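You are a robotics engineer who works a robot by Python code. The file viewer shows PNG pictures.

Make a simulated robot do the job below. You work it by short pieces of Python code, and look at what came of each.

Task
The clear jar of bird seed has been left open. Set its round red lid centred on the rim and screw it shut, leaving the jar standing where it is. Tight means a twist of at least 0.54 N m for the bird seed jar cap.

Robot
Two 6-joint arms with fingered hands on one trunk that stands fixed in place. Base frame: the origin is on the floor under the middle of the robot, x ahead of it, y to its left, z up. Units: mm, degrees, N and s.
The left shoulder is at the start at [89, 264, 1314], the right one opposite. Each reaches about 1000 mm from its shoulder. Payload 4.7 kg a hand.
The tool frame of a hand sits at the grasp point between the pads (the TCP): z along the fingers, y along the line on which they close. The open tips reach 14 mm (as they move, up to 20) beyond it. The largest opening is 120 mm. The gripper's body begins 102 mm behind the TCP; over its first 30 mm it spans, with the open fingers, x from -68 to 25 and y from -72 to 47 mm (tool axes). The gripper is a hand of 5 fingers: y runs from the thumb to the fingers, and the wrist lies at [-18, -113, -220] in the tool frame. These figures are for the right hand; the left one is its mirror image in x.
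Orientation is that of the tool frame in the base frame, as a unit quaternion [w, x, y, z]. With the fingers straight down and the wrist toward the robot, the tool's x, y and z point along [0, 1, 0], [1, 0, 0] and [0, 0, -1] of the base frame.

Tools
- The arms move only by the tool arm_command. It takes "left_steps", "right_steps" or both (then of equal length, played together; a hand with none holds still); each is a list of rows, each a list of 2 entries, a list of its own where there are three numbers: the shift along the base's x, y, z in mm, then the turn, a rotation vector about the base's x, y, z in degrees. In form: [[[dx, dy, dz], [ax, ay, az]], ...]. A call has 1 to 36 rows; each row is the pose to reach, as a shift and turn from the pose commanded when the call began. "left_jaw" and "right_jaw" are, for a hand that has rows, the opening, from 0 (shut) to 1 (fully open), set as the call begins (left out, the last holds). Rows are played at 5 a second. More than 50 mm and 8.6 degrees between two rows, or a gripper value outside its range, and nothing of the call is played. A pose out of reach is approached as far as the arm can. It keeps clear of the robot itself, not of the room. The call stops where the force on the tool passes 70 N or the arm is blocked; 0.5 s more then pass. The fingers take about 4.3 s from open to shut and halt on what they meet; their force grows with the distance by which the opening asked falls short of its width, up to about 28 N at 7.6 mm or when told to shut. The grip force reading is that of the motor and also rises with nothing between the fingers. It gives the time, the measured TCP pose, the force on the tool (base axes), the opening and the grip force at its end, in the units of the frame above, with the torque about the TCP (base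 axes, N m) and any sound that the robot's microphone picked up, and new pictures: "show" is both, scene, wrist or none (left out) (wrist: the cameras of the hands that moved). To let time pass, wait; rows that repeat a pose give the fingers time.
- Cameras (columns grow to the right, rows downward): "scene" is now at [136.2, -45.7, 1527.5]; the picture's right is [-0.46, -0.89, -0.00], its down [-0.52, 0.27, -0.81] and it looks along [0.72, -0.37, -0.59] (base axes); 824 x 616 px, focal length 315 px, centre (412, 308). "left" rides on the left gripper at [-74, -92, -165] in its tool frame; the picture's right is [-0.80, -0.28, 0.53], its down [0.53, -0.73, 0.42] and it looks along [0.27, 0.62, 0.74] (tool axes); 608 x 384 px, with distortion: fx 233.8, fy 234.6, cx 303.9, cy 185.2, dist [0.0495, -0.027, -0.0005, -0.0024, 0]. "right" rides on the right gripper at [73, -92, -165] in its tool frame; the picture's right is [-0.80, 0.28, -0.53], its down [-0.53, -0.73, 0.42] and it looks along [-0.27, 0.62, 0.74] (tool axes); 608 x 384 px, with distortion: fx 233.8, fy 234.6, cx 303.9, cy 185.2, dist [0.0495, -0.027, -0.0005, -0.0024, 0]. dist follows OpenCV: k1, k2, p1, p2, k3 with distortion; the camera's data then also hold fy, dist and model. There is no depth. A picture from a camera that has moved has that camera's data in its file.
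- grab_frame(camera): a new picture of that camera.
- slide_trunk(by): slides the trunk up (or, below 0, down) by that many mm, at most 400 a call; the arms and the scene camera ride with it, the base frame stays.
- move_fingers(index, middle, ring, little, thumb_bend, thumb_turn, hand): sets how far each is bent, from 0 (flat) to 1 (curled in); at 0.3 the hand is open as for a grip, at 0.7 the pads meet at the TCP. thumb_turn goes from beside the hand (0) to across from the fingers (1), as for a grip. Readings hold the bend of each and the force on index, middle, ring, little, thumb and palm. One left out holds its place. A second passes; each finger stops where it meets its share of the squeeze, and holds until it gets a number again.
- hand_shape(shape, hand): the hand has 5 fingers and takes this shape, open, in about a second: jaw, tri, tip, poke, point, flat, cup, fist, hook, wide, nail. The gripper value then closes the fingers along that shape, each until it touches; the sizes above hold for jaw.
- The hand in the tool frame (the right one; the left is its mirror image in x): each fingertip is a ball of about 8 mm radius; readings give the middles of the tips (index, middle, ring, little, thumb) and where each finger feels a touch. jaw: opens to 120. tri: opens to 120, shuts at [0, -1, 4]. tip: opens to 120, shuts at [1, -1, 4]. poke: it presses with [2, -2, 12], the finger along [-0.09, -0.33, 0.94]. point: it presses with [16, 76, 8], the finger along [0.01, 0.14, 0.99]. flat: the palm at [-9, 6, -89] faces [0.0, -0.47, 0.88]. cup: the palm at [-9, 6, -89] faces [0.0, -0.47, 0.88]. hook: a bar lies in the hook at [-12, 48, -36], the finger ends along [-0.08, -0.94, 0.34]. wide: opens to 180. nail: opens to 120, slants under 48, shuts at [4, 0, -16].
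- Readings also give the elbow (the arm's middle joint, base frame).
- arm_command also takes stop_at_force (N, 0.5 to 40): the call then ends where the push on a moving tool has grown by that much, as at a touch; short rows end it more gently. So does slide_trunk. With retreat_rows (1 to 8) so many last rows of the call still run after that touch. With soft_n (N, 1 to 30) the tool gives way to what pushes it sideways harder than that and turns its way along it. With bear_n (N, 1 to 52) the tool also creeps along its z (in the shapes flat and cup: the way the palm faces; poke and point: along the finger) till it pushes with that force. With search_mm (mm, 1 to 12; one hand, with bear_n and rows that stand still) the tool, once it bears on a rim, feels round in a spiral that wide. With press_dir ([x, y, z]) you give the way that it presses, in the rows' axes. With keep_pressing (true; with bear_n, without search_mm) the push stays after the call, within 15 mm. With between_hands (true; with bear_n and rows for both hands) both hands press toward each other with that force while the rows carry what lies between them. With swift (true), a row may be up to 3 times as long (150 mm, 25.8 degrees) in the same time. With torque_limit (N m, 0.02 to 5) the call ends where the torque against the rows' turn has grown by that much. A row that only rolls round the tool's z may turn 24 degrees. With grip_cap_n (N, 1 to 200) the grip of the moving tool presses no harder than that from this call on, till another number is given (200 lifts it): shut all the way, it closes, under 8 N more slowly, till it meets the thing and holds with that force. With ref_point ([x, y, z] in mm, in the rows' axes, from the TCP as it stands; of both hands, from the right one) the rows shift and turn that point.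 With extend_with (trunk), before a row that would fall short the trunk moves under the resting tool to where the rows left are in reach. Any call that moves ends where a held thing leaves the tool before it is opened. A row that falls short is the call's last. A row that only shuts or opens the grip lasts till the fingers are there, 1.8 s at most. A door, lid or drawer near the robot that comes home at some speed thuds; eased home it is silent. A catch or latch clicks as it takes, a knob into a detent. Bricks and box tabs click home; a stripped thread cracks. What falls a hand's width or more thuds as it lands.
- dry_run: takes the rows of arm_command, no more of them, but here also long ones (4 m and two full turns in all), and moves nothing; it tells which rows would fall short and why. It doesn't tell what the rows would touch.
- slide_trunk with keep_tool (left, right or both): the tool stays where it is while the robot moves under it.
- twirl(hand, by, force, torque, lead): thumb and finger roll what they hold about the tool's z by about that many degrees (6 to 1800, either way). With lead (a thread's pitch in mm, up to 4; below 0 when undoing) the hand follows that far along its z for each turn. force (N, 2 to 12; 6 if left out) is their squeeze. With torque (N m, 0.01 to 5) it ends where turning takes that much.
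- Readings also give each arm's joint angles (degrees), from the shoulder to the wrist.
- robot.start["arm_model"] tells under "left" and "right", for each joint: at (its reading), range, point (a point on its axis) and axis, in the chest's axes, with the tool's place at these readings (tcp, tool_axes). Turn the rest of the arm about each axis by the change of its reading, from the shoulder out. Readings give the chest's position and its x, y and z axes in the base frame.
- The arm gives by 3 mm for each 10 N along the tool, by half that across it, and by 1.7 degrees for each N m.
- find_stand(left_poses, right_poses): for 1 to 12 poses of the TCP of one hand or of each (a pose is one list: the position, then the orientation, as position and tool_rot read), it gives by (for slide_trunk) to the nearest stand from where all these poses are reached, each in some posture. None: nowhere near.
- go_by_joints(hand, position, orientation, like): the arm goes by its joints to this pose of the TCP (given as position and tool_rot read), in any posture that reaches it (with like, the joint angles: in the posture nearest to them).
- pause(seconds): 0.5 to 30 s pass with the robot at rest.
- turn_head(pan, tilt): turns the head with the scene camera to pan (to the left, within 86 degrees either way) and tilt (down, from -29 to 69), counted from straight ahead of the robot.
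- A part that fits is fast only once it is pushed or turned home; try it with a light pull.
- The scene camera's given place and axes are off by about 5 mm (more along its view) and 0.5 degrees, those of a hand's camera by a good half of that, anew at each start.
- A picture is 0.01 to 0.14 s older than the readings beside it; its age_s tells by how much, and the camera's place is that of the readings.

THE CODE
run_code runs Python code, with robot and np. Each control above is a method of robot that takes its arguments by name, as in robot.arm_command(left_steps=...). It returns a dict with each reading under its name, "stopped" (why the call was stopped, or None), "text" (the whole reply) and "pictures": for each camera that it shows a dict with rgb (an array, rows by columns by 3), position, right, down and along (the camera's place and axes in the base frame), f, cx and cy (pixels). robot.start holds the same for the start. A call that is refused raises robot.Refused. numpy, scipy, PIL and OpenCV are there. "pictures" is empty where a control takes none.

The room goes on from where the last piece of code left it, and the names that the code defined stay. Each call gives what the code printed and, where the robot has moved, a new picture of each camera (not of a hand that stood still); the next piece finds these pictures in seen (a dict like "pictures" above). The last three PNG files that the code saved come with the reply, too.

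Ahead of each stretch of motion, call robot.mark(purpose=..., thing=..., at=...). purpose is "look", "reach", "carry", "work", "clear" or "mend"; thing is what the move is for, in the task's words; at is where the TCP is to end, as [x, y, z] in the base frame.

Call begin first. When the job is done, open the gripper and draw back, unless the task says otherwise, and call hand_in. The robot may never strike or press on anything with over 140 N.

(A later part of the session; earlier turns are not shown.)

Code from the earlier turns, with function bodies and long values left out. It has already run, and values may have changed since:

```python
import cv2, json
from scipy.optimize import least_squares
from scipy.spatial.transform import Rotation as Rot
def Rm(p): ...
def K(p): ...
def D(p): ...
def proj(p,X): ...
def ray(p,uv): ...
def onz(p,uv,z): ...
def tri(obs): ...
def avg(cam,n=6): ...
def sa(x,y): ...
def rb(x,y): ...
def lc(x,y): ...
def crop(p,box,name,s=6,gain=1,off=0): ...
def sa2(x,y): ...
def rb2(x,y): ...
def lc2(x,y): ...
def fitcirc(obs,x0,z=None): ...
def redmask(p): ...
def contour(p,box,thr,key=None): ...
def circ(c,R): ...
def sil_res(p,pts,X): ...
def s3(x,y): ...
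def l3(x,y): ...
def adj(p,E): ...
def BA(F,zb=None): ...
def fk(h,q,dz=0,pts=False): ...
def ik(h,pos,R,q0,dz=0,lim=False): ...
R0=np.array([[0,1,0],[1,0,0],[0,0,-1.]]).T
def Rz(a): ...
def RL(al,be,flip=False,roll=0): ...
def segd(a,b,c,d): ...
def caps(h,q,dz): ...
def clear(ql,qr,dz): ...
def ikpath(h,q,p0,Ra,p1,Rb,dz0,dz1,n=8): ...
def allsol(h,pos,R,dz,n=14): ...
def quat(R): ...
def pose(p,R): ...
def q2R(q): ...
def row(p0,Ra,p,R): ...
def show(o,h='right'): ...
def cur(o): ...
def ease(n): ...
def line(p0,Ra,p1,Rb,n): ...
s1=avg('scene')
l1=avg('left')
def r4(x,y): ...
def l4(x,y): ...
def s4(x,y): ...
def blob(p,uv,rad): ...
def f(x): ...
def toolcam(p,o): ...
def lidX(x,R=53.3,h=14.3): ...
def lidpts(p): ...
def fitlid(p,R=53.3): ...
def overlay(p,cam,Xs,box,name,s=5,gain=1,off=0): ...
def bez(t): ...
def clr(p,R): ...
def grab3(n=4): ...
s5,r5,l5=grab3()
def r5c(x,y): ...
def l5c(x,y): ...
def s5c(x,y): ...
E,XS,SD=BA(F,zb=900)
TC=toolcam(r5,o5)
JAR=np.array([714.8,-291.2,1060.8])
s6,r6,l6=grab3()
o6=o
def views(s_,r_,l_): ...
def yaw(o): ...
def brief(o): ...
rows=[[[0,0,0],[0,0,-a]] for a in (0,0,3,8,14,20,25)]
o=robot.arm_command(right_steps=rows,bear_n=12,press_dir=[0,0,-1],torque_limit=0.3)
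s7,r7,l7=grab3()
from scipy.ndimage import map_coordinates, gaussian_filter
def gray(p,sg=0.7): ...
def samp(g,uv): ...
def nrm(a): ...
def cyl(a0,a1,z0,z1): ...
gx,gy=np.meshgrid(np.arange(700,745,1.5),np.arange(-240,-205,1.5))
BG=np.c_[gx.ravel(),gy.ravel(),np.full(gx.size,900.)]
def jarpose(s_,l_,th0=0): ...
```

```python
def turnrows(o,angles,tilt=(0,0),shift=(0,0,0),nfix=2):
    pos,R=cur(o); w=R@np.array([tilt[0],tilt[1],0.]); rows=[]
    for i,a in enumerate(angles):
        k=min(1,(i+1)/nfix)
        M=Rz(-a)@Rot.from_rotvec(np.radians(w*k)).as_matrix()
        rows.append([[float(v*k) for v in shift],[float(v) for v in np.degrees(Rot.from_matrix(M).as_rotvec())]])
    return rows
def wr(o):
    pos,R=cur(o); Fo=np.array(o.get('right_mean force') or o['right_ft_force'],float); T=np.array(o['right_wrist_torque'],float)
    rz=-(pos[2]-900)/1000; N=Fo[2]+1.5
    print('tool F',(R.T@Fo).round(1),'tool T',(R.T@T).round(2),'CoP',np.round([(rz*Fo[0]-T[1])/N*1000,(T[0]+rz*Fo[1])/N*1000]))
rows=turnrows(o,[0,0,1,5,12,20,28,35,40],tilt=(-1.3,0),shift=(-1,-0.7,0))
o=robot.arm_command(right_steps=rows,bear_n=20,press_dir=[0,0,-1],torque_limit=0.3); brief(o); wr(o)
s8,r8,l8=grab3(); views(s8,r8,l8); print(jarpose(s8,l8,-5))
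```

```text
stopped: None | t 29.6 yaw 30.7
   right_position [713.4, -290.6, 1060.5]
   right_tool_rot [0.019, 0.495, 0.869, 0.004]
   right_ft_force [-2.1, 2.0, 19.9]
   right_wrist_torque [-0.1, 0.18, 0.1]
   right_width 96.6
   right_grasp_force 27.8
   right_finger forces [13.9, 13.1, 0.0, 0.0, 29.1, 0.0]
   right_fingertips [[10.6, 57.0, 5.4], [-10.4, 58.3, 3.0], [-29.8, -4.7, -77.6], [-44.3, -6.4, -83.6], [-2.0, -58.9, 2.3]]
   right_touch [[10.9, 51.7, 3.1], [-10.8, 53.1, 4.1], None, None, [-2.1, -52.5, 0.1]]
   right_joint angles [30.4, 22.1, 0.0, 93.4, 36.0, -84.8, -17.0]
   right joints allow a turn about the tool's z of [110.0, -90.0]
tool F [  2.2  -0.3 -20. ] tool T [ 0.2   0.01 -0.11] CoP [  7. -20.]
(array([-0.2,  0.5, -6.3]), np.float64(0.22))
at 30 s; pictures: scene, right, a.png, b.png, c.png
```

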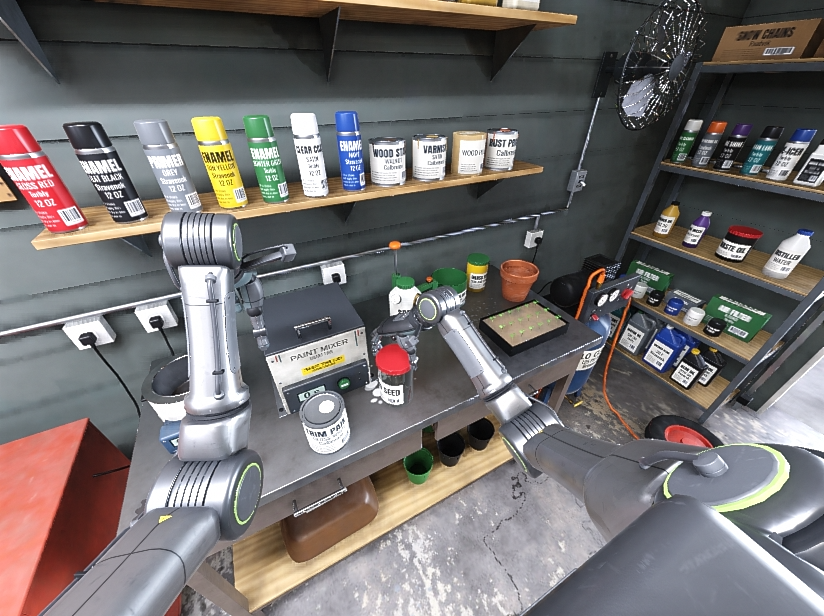

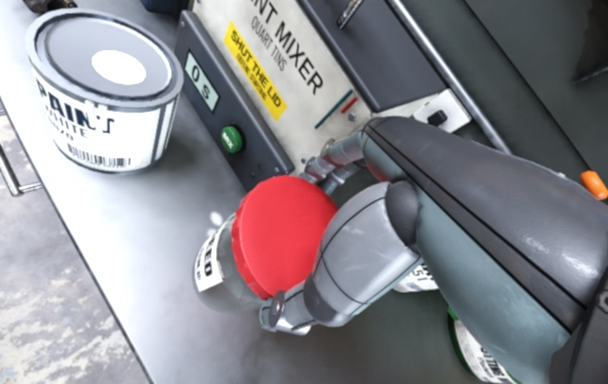

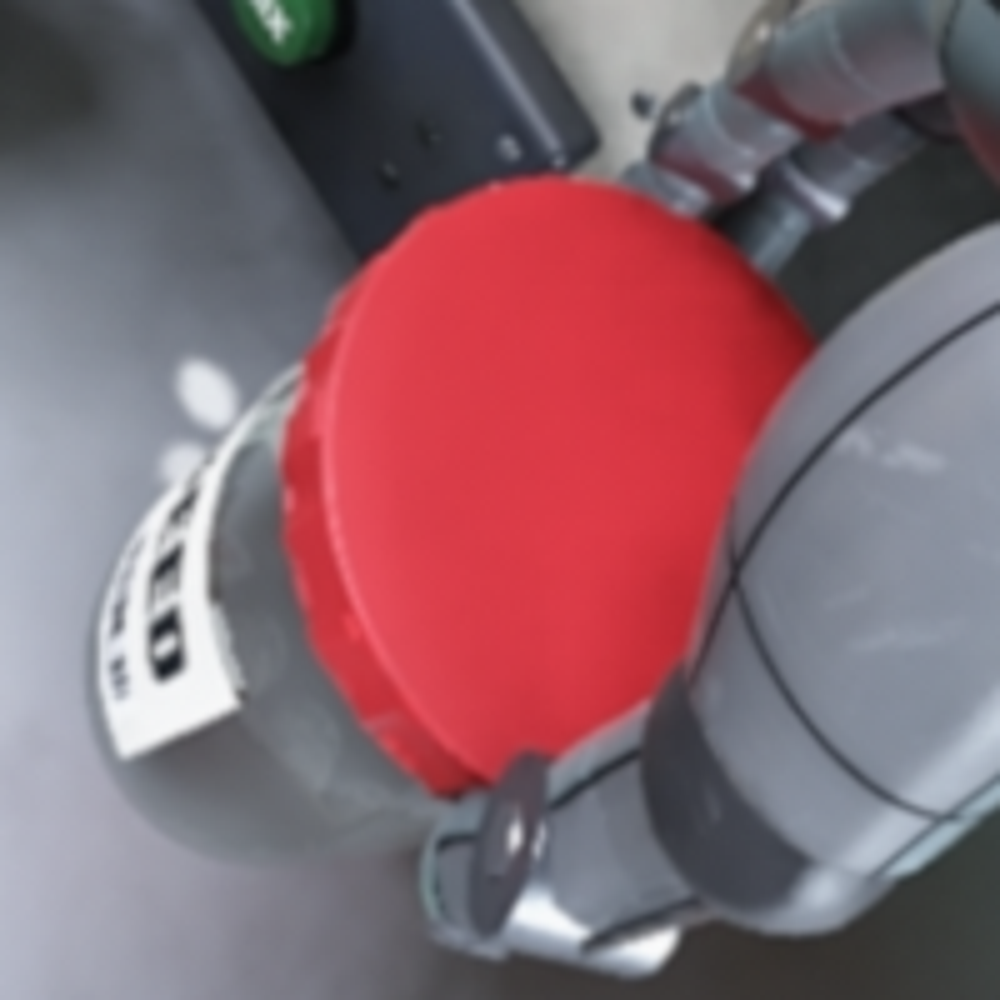

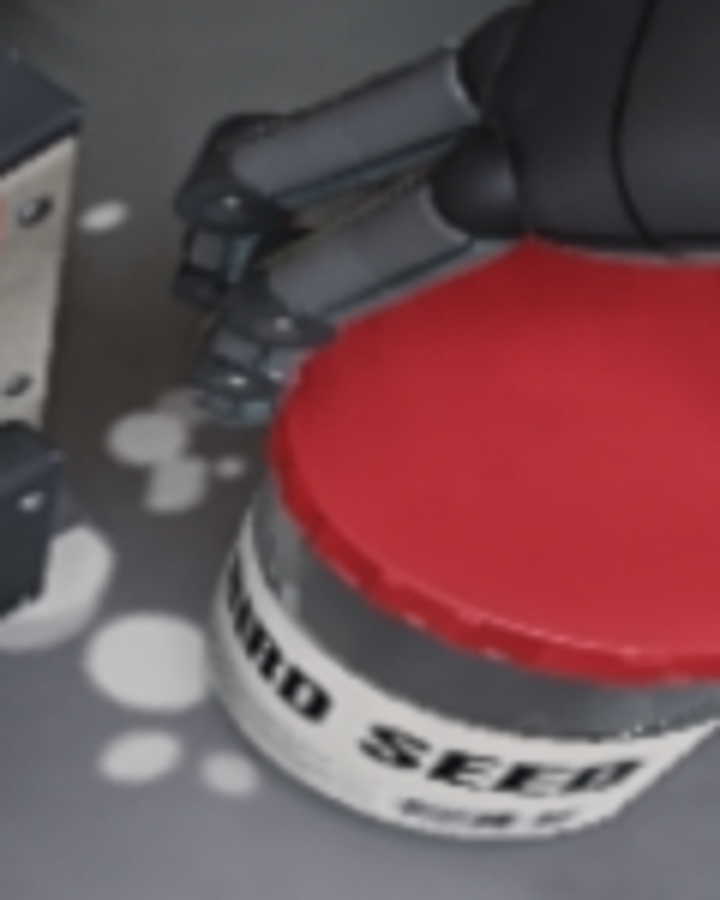

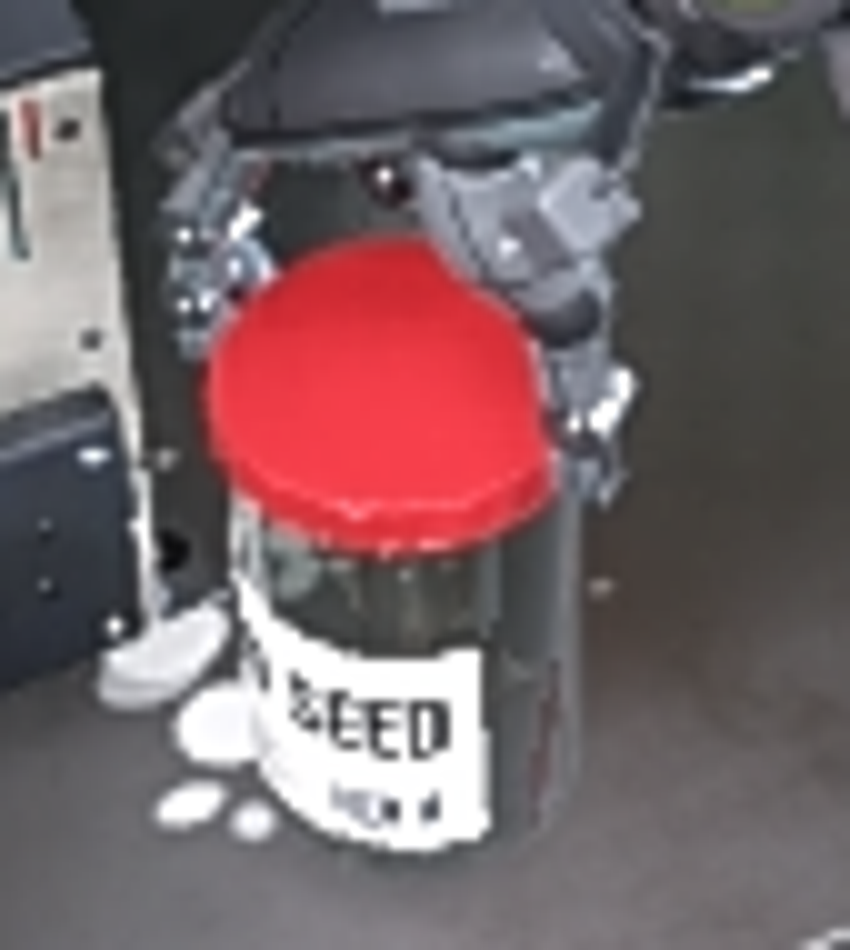

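```python
def turnrows(o,angles,tilt=(0,0),shift=(0,0,0),nfix=2,c=(0,0)):
    pos,R=cur(o); w=R@np.array([tilt[0],tilt[1],0.]); rows=[]; cc=R@np.array([c[0],c[1],0.])
    for i,a in enumerate(angles):
        k=min(1,(i+1)/nfix)
        M=Rz(-a)@Rot.from_rotvec(np.radians(w*k)).as_matrix()
        rows.append([[float(v) for v in np.array(shift)*k+cc-Rz(-a)@cc],[float(v) for v in np.degrees(Rot.from_matrix(M).as_rotvec())]])
    return rows
rows=turnrows(o,[0,3,9,17,25,33,41,49,57,65,73,81,88,93,96],tilt=(0.3,0),shift=(-0.2,0.3,0),c=(-0.7,0.2))
o=robot.arm_command(right_steps=rows,bear_n=20,press_dir=[0,0,-1],torque_limit=0.3); brief(o); wr(o)
s9,r9,l9=grab3(); views(s9,r9,l9); print(jarpose(s9,l9,-6))
```

```text
stopped: None | t 33.5 yaw -65.8
   right_position [715.1, -291.5, 1058.7]
   right_tool_rot [0.012, 0.978, 0.21, -0.006]
   right_ft_force [-0.7, 0.7, 18.8]
   right_wrist_torque [-0.1, 0.0, 0.12]
   right_width 96.8
   right_grasp_force 27.8
   right_finger forces [13.7, 13.6, 0.1, 0.0, 29.1, 0.0]
   right_fingertips [[10.6, 57.0, 5.4], [-10.4, 58.3, 3.0], [-29.8, -4.7, -77.6], [-44.3, -6.4, -83.6], [-2.9, -58.6, 3.4]]
   right_touch [[10.4, 52.0, 4.9], [-10.7, 53.4, 4.3], None, None, [-2.1, -53.3, 0.2]]
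   right_joint angles [37.9, 2.0, 0.0, 86.1, -34.0, -108.6, 60.2]
   right joints allow a turn about the tool's z of [10.0, -200.0]
tool F [ -0.7  -0.5 -18.8] tool T [-0.09 -0.04 -0.12] CoP [  5. -10.]
(array([ 0.4,  0.3, -7.7]), np.float64(0.92))
at 34 s; pictures: scene, right, a.png, b.png, c.png
```

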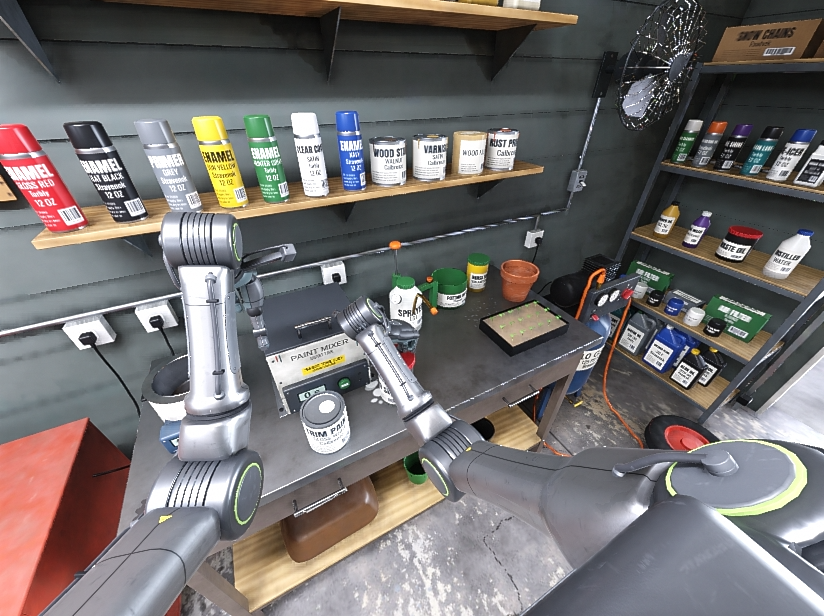

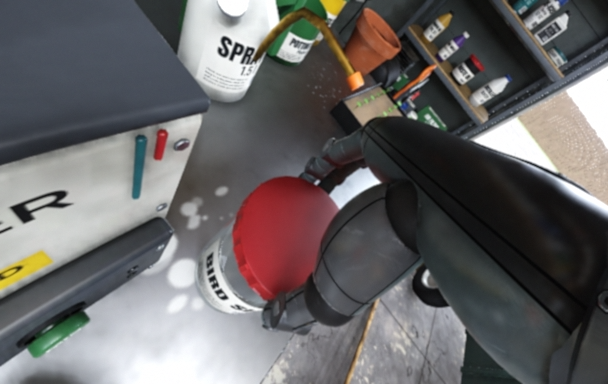

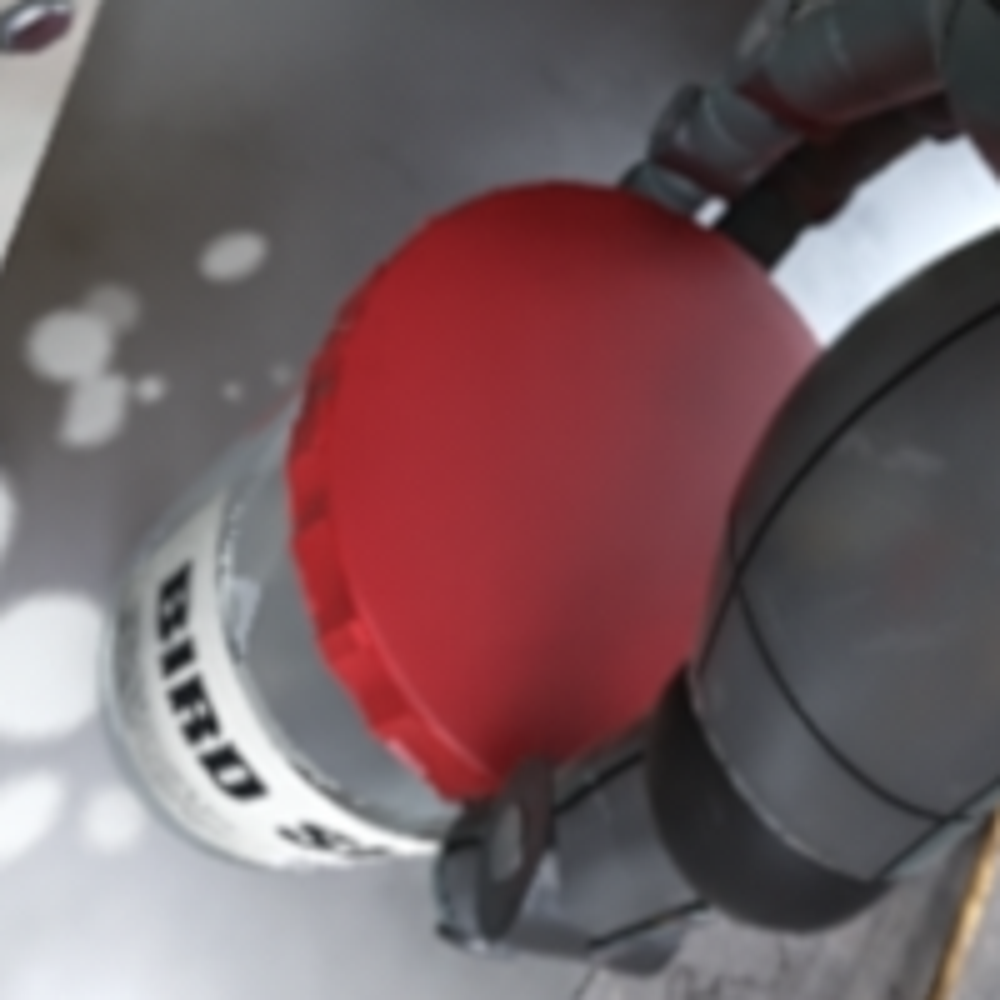

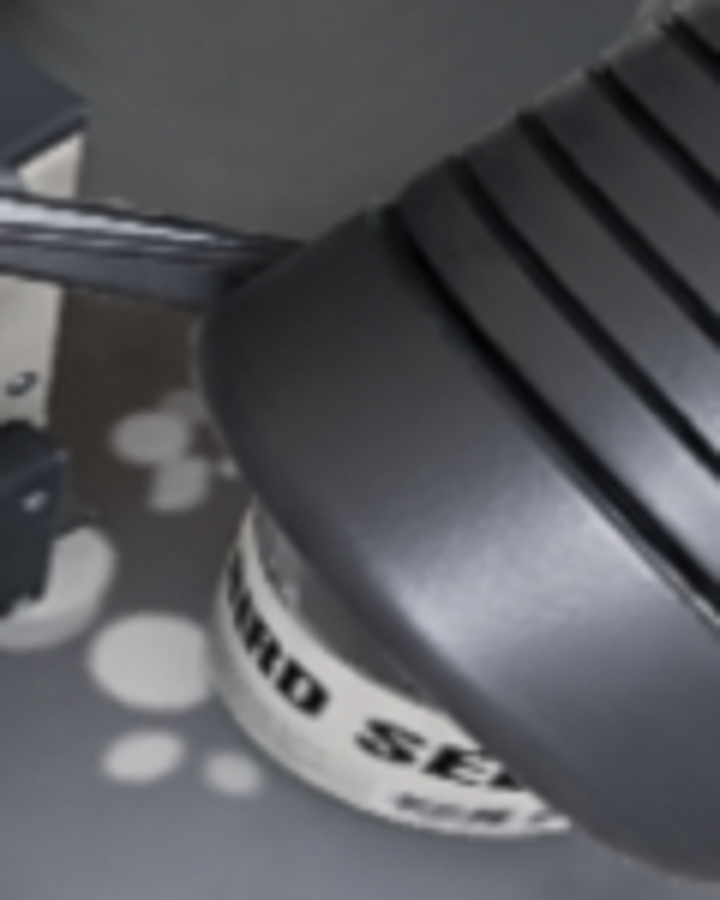

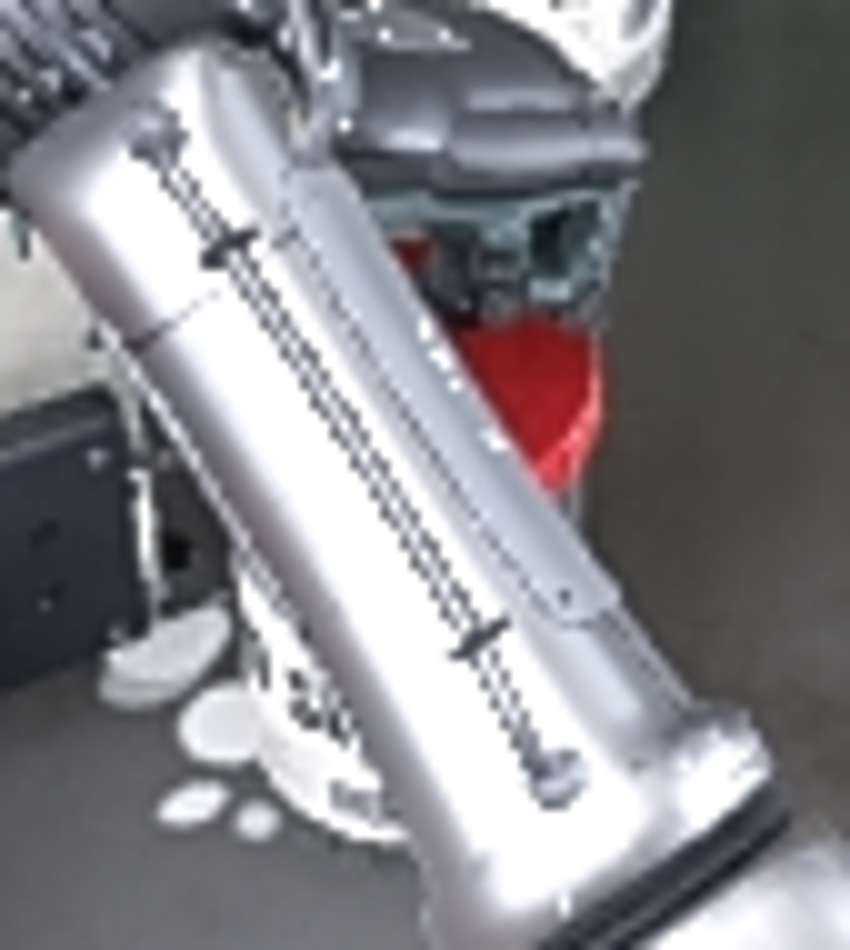

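```python
g=robot.grab_frame(camera='right'); print(g['text'][:1500])
d=robot.dry_run(right_steps=[[[0,0,0],[0,0,0]]]); print(d['text'])
pos,R=cur(o); print((np.array(o['right_fingertips'])@R.T+pos).round(1))
```

```text
taken
every row is in reach
right fingertips at the last pose, as now bent (base frame): [[747.0, -340.0, 1043.0], [728.0, -349.0, 1045.0], [685.0, -298.0, 1126.0], [672.0, -302.0, 1133.0], [687.0, -239.0, 1044.0]]
[[ 748.1 -339.3 1054.3]
 [ 729.5 -349.  1057.1]
 [ 686.5 -297.4 1136.7]
 [ 672.6 -301.7 1142.9]
 [ 688.4 -239.4 1054.1]]
at 34 s; pictures: scene
```

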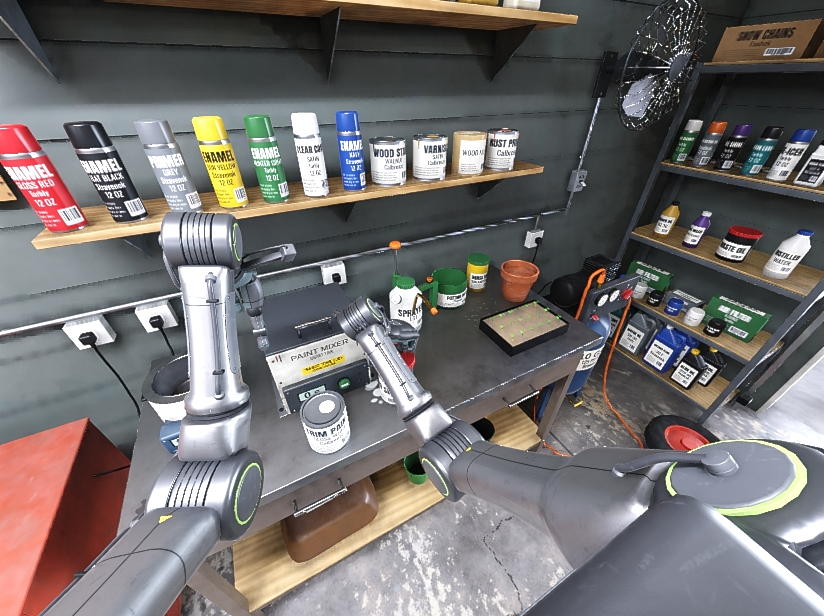

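```python
def cmdpose(o,n=8):
    A=np.array(o['right_fingertips'],float); Bs=[]
    for i in range(n):
        d=(i+.5)/n-.5
        v=robot.dry_run(right_steps=[[[d,d,d],[0,0,0]]])['right fingertips at the last pose, as now bent (base frame)']
        Bs.append(np.array(v,float)-d)
    Bm=np.mean(Bs,0); Rr=Rot.align_vectors(Bm-Bm.mean(0),A-A.mean(0))[0].as_matrix()
    return Bm.mean(0)-Rr@A.mean(0),Rr
pc,Rc=cmdpose(o); print(pc,Rc[:,2])
robot.mark(purpose='work',thing='round red lid',at=[714.8,-291.5,1062.5])
up=1062.0-pc[2]
o=robot.arm_command(right_steps=[[[0,0,up*.85],[0,0,0]],[[0,0,up],[0,0,0]],[[0,0,up],[0,0,0]]],right_jaw=0.95); brief(o)
if o['right_width']>110 and max(o['right_finger forces'])<1:
    p0,Ra=cur(o); y0=yaw(o); print(p0)
    T0=Rot.from_matrix((Rz(y0)@R0).T@Ra).as_rotvec()
    ang=np.cumsum([3,6]+[8.3]*17+[6.5,3.5]); ang=ang/ang[-1]
    tgt=np.array([714.8,-291.3,1062.5])
    rows=[row(p0,Ra,p0+(tgt-p0)*t,Rz(y0+(94-y0)*t)@R0@Rot.from_rotvec(T0*(1-t)).as_matrix()) for t in ang]
    o=robot.arm_command(right_steps=rows,stop_at_force=6); brief(o)
    s10,r10,l10=grab3(); views(s10,r10,l10); print(jarpose(s10,l10,-6))
```

```text
[ 713.54640127 -291.44222064 1047.98624501] [-0.01780442 -0.01602587 -0.99971305]
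stopped: None | t 34.7 yaw -66.2
   right_position [713.2, -291.2, 1063.0]
   right_tool_rot [0.007, 0.978, 0.206, -0.011]
   right_ft_force [0.2, -0.1, -0.8]
   right_wrist_torque [-0.01, -0.01, 0.0]
   right_width 112.4
   right_grasp_force 0.0
   right_finger forces [0.0, 0.1, 0.0, 0.1, 0.0, 0.0]
   right_fingertips [[11.2, 64.4, 5.0], [-10.5, 66.1, 4.7], [-29.9, -7.4, -72.2], [-43.7, -7.7, -79.9], [-2.2, -68.5, 3.1]]
   right_joint angles [38.2, 2.2, 0.0, 87.0, -33.9, -110.3, 59.7]
   right joints allow a turn about the tool's z of [10.0, -180.0]
[ 713.2 -291.2 1063. ]
stopped: None | t 39.6 yaw 94.2
   right_position [715.3, -289.8, 1060.8]
   right_tool_rot [0.0, -0.037, 0.999, 0.006]
   right_ft_force [0.7, -0.3, -0.6]
   right_wrist_torque [-0.03, 0.01, 0.01]
   right_width 110.8
   right_grasp_force 0.1
   right_finger forces [0.1, 0.0, 0.0, 0.0, 0.0, 0.1]
   right_fingertips [[11.6, 65.6, 4.8], [-10.5, 66.1, 4.7], [-29.9, -8.6, -66.3], [-43.3, -10.0, -73.8], [0.6, -66.3, 3.1]]
   right_joint angles [46.0, 24.7, 0.0, 60.4, 62.3, -104.7, -81.8]
   right joints allow a turn about the tool's z of [170.0, -20.0]
(array([-1.4,  0.1, -7.6]), np.float64(0.44))
at 40 s; pictures: scene, right, a.png, b.png, c.png
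```

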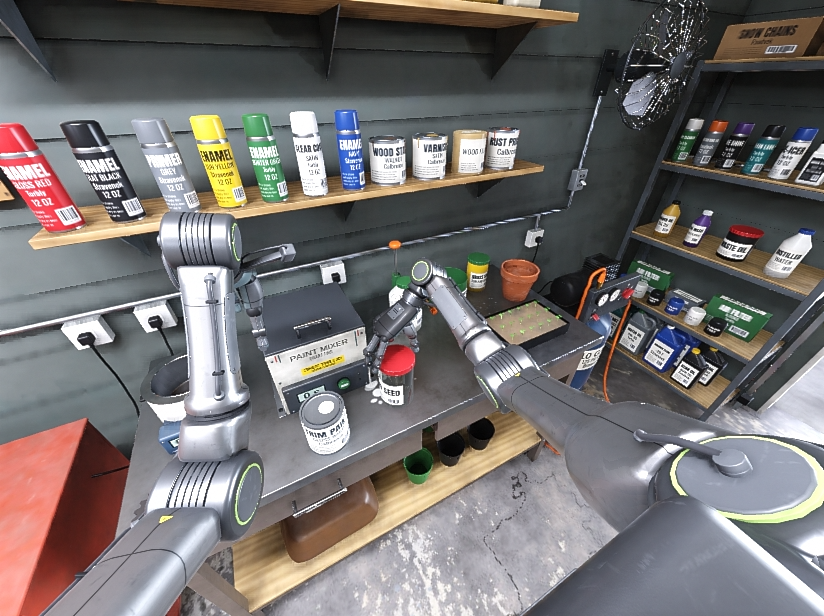

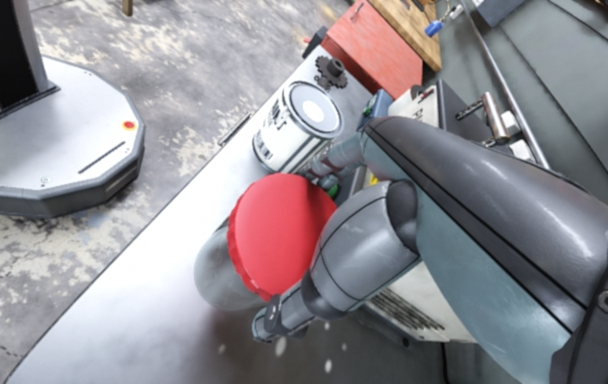

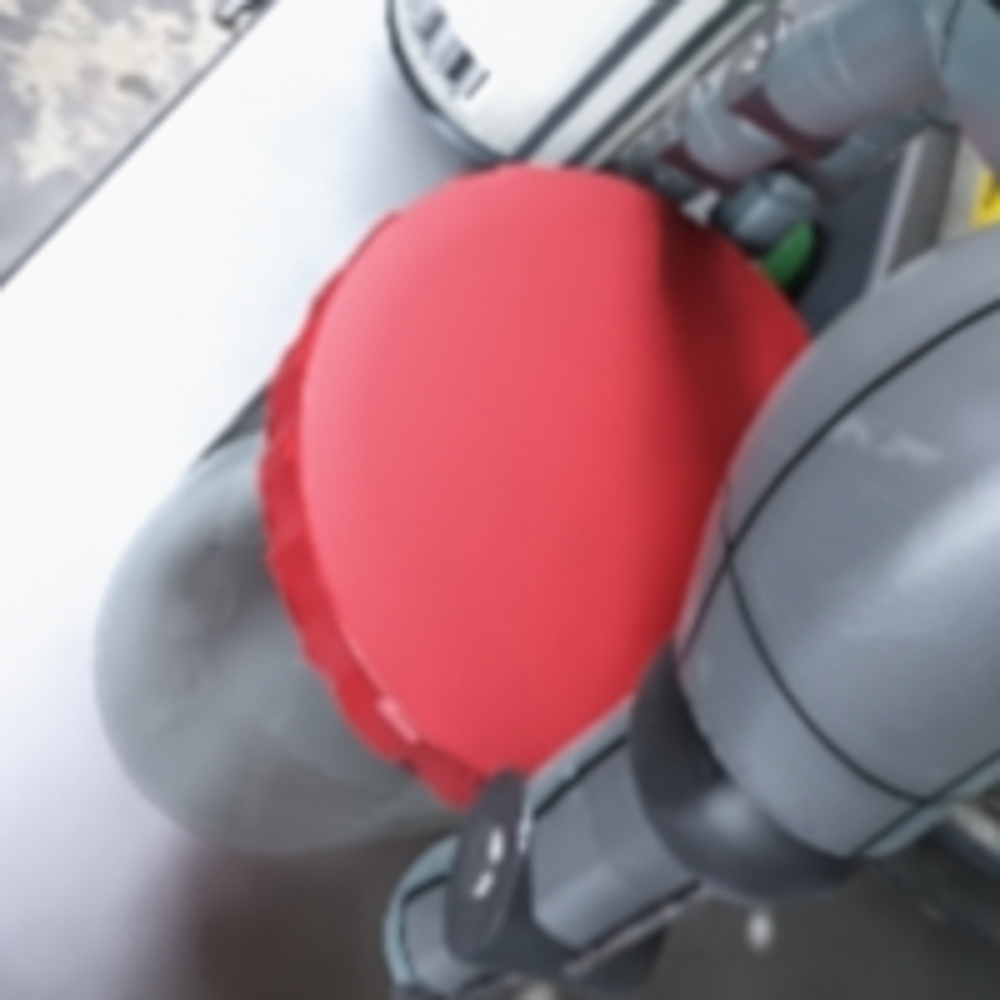

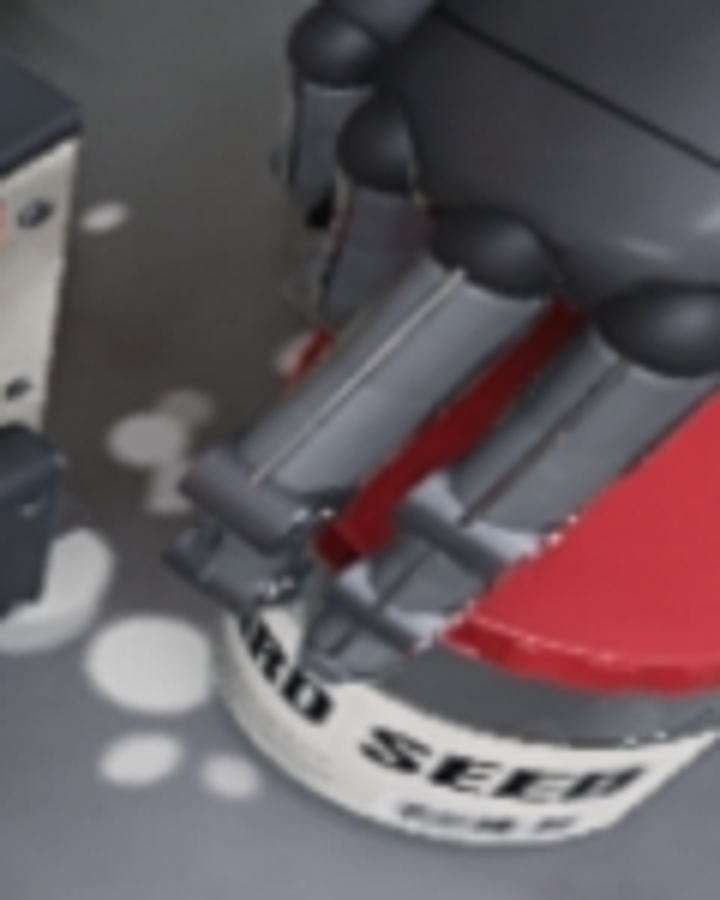

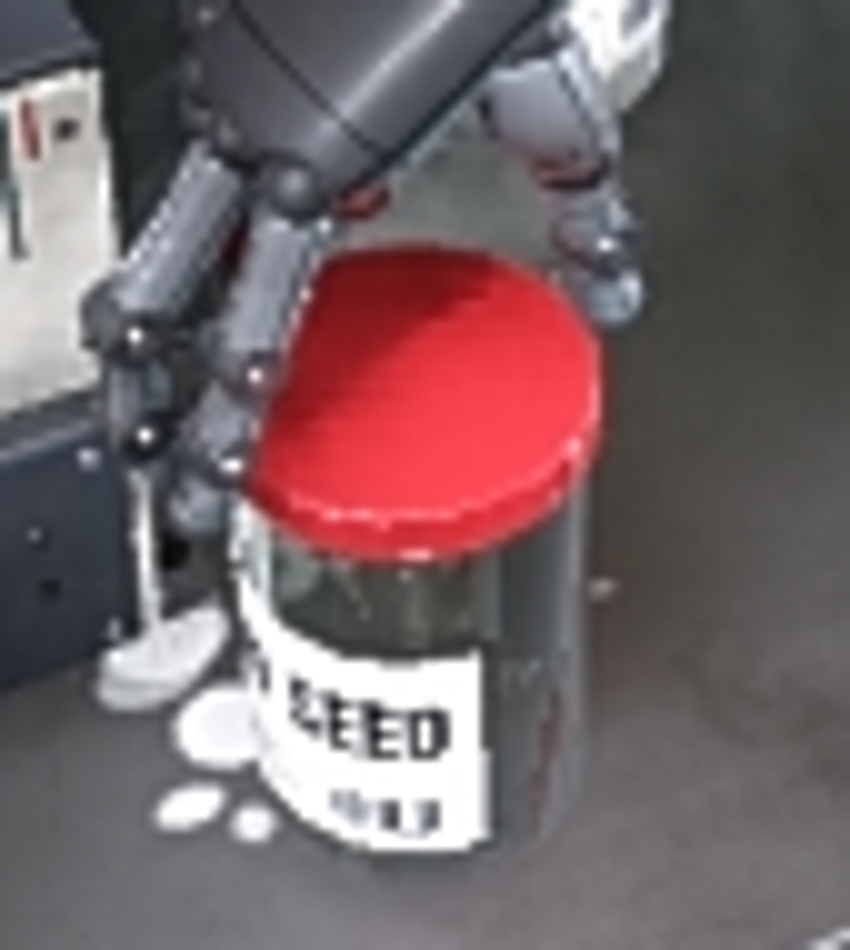

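```python
def lidpts(p):
    a=np.asarray(p['rgb'],float); key=(a[...,0]-np.maximum(a[...,1],a[...,2]))/(a[...,0]+20)
    c=contour(p,(215,155,350,315),0.24,key)[::10]
    hand=np.array([(300,168),(297,180),(325,205),(314,238),(305,262),(295,275),(280,282),(268,284),(258,296),(262,310),(400,330),(360,180)],np.float32)
    return np.array([a for a in c if cv2.pointPolygonTest(hand,(float(a[0]),float(a[1])),True)<-2])
def lidxy(p,o,ztop):
    pos,R=cur(o); c=lidpts(p)
    def f(x): 
        X=np.r_[circ([x[0],x[1],ztop],53.5),circ([x[0],x[1],ztop-14.3],53.5)]
        return np.array(sil_res(TC,c,(X-pos)@R))
    oo=least_squares(f,pos[:2],diff_step=2e-4,loss='soft_l1',f_scale=.5); return oo.x.round(1),oo.fun.std().round(2)
print(lidxy(r10,o,1065.3),lidxy(r6,o6,1067))
o=robot.arm_command(right_steps=[[[-1.7,-1.0,1.0],[0,0,0]]]*4,right_jaw=0.0); brief(o); wr(o)
```

```text
(array([ 713.1, -289.1]), np.float64(0.52)) (array([ 715.2, -290. ]), np.float64(0.52))
stopped: None | t 41.0 yaw 94.0
   right_position [713.3, -292.2, 1062.0]
   right_tool_rot [-0.002, -0.035, 0.999, 0.0]
   right_ft_force [0.9, 0.2, -0.7]
   right_mean force [0.22, -0.21, -0.02]
   right_wrist_torque [0.0, 0.02, -0.01]
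   right_width 102.1
   right_grasp_force 28.2
   right_finger forces [13.5, 12.2, 0.0, 0.0, 25.9, 0.0]
   right_fingertips [[10.0, 60.1, 5.1], [-10.1, 59.2, 5.0], [-29.3, -8.3, -71.4], [-42.7, -9.0, -78.5], [0.4, -57.7, 4.4]]
   right_touch [[11.7, 55.1, 3.4], [-9.8, 53.5, 5.7], None, None, [-0.4, -51.7, 2.2]]
   right_joint angles [45.9, 24.7, 0.0, 61.0, 62.1, -105.2, -81.2]
   right joints allow a turn about the tool's z of [170.0, -20.0]
tool F [-0.2 -0.2  0. ] tool T [-0.    0.02  0.01] CoP [-38.  23.]
at 41 s; pictures: scene, right
```

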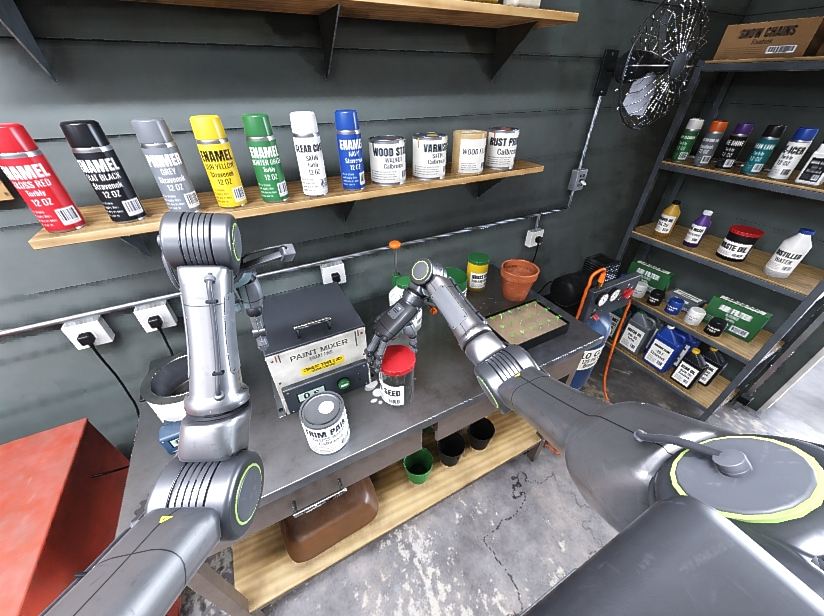

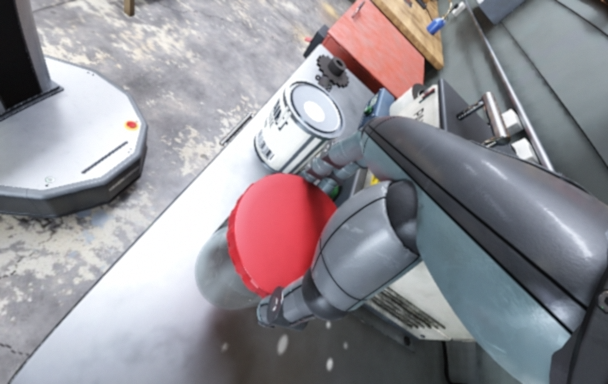

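```python
ang=list(np.cumsum([0,0,0,0,3,6]+[8]*11+[6,5]+[4]*12+[2]))
print(len(ang),ang[-1])
rows=turnrows(o,ang,tilt=(-0.7,0),c=(-0.4,0.8),nfix=3)
o=robot.arm_command(right_steps=rows,bear_n=24,press_dir=[0,0,-1],torque_limit=0.3); brief(o); wr(o)
s11,r11,l11=grab3(); views(s11,r11,l11); print(jarpose(s11,l11,-7))
```

```text
32 158
stopped: None | t 50.4 yaw -63.2
   right_position [715.4, -289.0, 1059.9]
   right_tool_rot [0.006, 0.973, 0.232, 0.005]
   right_ft_force [-1.8, 2.0, 22.4]
   right_wrist_torque [0.1, 0.11, 0.42]
   right_width 101.3
   right_grasp_force 27.5
   right_finger forces [12.2, 14.2, 0.0, 0.0, 27.2, 0.0]
   right_fingertips [[11.7, 57.7, 5.0], [-9.5, 58.4, 3.8], [-29.9, -5.3, -78.3], [-44.1, -6.7, -84.5], [-7.7, -58.4, 3.1]]
   right_touch [[11.6, 51.4, 2.6], [-9.3, 52.5, 3.2], None, None, [-7.3, -53.4, -0.4]]
   right_joint angles [36.8, 2.2, 0.0, 88.0, -32.3, -106.9, 58.8]
   right joints allow a turn about the tool's z of [20.0, -190.0]
tool F [ -0.5  -2.3 -22.4] tool T [ 0.14 -0.05 -0.42] CoP [ 7. -9.]
(array([  3. ,   1.6, -24.6]), np.float64(1.18))
at 50 s; pictures: scene, right, a.png, b.png, c.png
```

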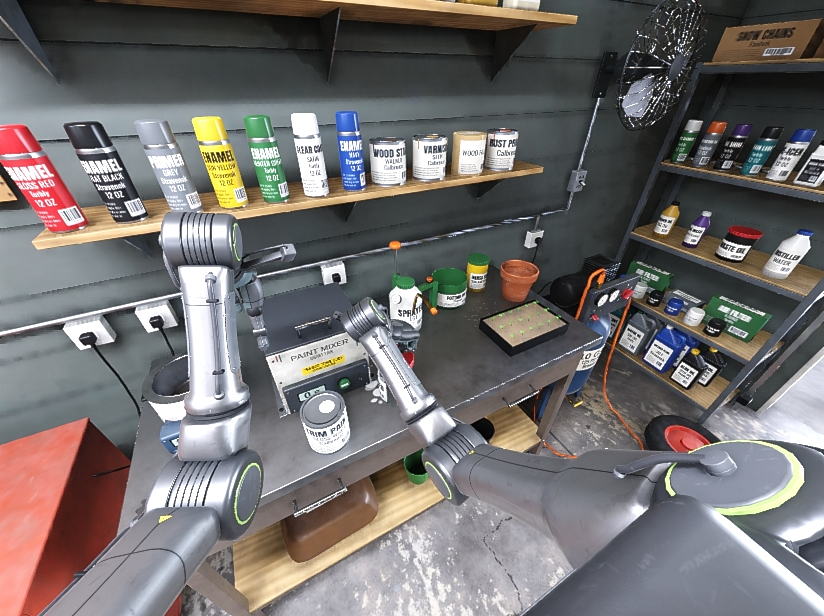

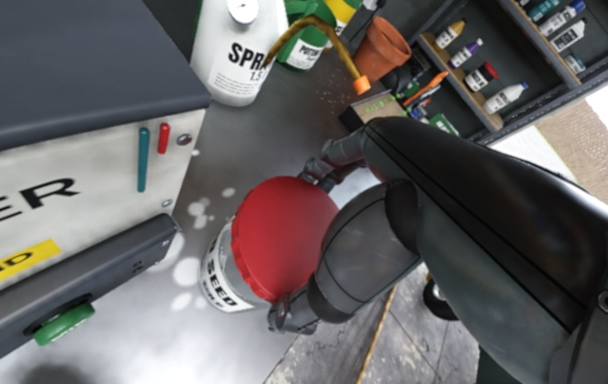

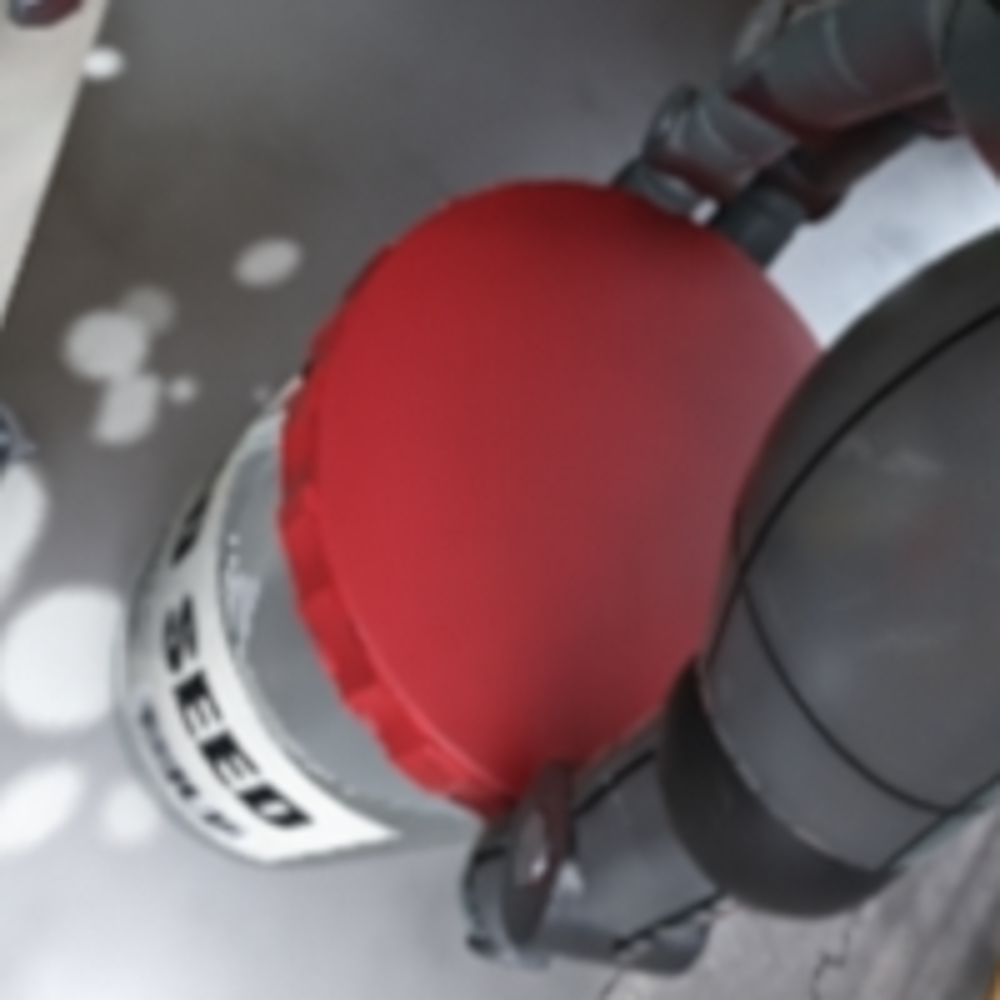

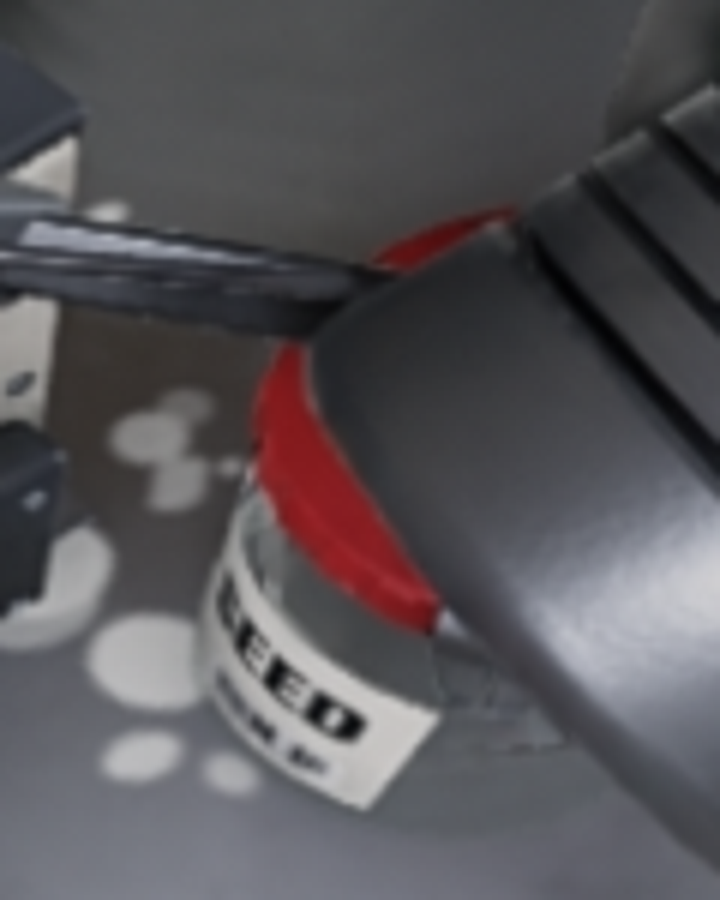

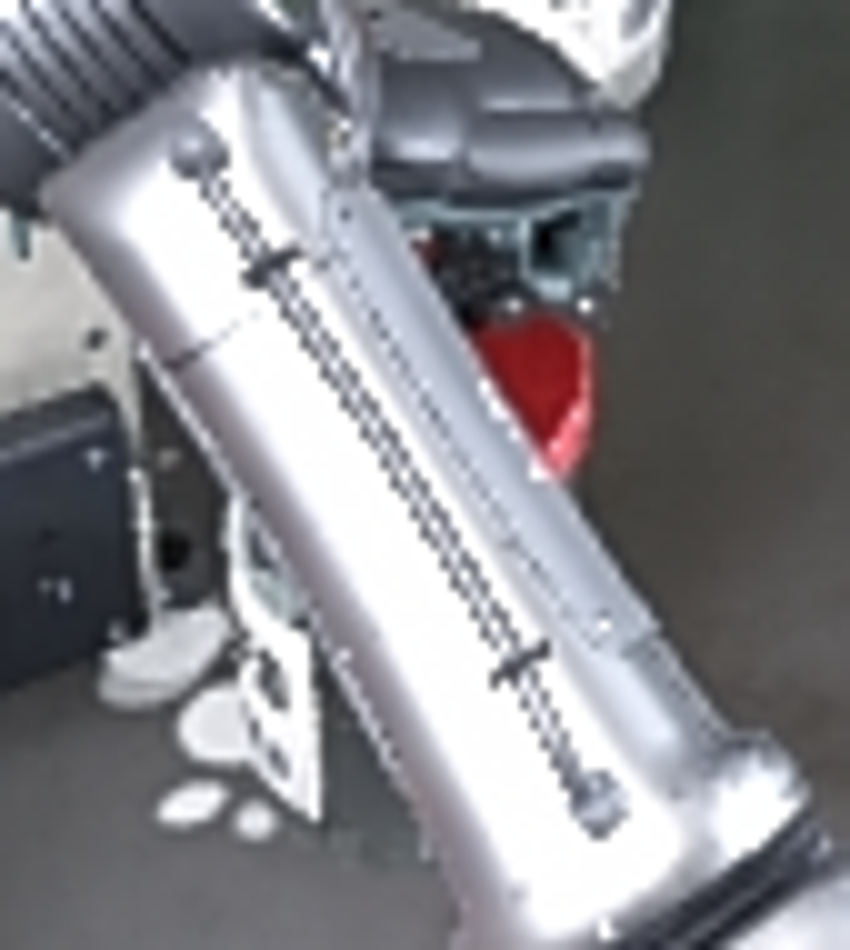

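```python
def l6c(x,y): return np.array([488+x/6-.5,100+y/6-.5])
def r6c(x,y): return np.array([175+x/5-.5,140+y/5-.5])
C,_=lidxy(r11,o,1064.3); print('lid',C,_)
az=lambda X,C: round(float(np.degrees(np.arctan2(X[1]-C[1],X[0]-C[0]))%360),1)
print('orig',az(XS['lab1'],JAR),az(XS['lab2'],JAR))
for p,uv,z in[(l11,l6c(440,715),1002.5),(l11,l6c(366,811),918),(r11,r6c(400,833),1002.5),(r11,r6c(262,864),918)]:
    X=onz(adj(p,E),uv,z); print(X.round(1),az(X,C))
print('lid in hand',fitlid(r6,53.5),fitlid(r9,53.5),fitlid(r10,53.5),fitlid(r11,53.5))
pc,Rc=cmdpose(o); print(pc,Rc[:,2],cur(o)[1][:,2])
```

```text
lid [ 714.8 -289.9] 0.45
orig 184.4 184.1
[ 689.9 -249.  1002.5] 121.4
[ 689.5 -250.1  918. ] 122.4
[ 685.1 -247.4 1002.5] 124.9
[ 684.3 -247.   918. ] 125.4
lid in hand (array([-1.45,  2.14,  0.76, -4.6 ,  2.65]), np.float64(0.45)) (array([-2.39,  1.61, -2.13,  1.66,  1.65]), np.float64(0.41)) (array([ 1.83,  1.74, -2.1 , -1.53,  0.43]), np.float64(0.5)) (array([-0.47, -0.3 , -6.94,  4.02, -0.52]), np.float64(0.37))
[ 713.70804393 -290.73908053 1044.68231956] [ 0.01097392 -0.01339525 -0.99985006] [ 0.01250632 -0.00935026 -0.99987807]
at 50 s; pictures: scene
```

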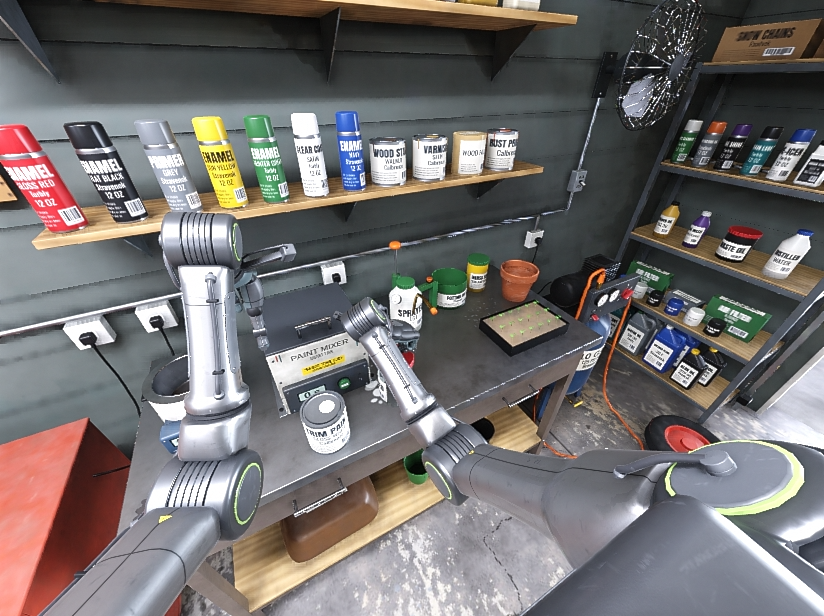

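```python
robot.mark(purpose='mend',thing='clear jar of bird seed',at=[714.5,-291,1061])
ang=np.cumsum([3,3,2,5]+[8]*7+[5,2])
rows=turnrows(o,-ang,shift=(0.6,-0.5,15.3),nfix=2)
o=robot.arm_command(right_steps=rows); brief(o); wr(o)
s12,r12,l12=grab3(); views(s12,r12,l12); print(jarpose(s12,l12,12))
```

```text
stopped: None | t 53.3 yaw 11.8
   right_position [713.6, -291.7, 1060.3]
   right_tool_rot [0.004, 0.631, 0.776, 0.004]
   right_ft_force [-0.5, -0.2, -0.5]
   right_wrist_torque [0.01, -0.03, 0.01]
   right_width 100.7
   right_grasp_force 28.3
   right_finger forces [14.0, 13.9, 0.1, 0.0, 27.8, 0.0]
   right_fingertips [[11.0, 58.0, 4.6], [-9.5, 58.4, 3.8], [-29.9, -5.3, -78.3], [-44.1, -6.7, -84.5], [-7.6, -59.9, 3.0]]
   right_touch [[11.3, 52.4, 2.6], [-9.0, 53.3, 4.5], None, None, [-5.6, -52.9, 1.4]]
   right_joint angles [29.4, 18.6, 0.0, 97.9, 22.0, -87.3, 0.7]
   right joints allow a turn about the tool's z of [90.0, -110.0]
tool F [-0.1 -0.5  0.5] tool T [-0.03  0.   -0.01] CoP [110.  42.]
(array([ 1.6, -0.5, 13.8]), np.float64(0.26))
at 53 s; pictures: scene, right, a.png, b.png, c.png
```

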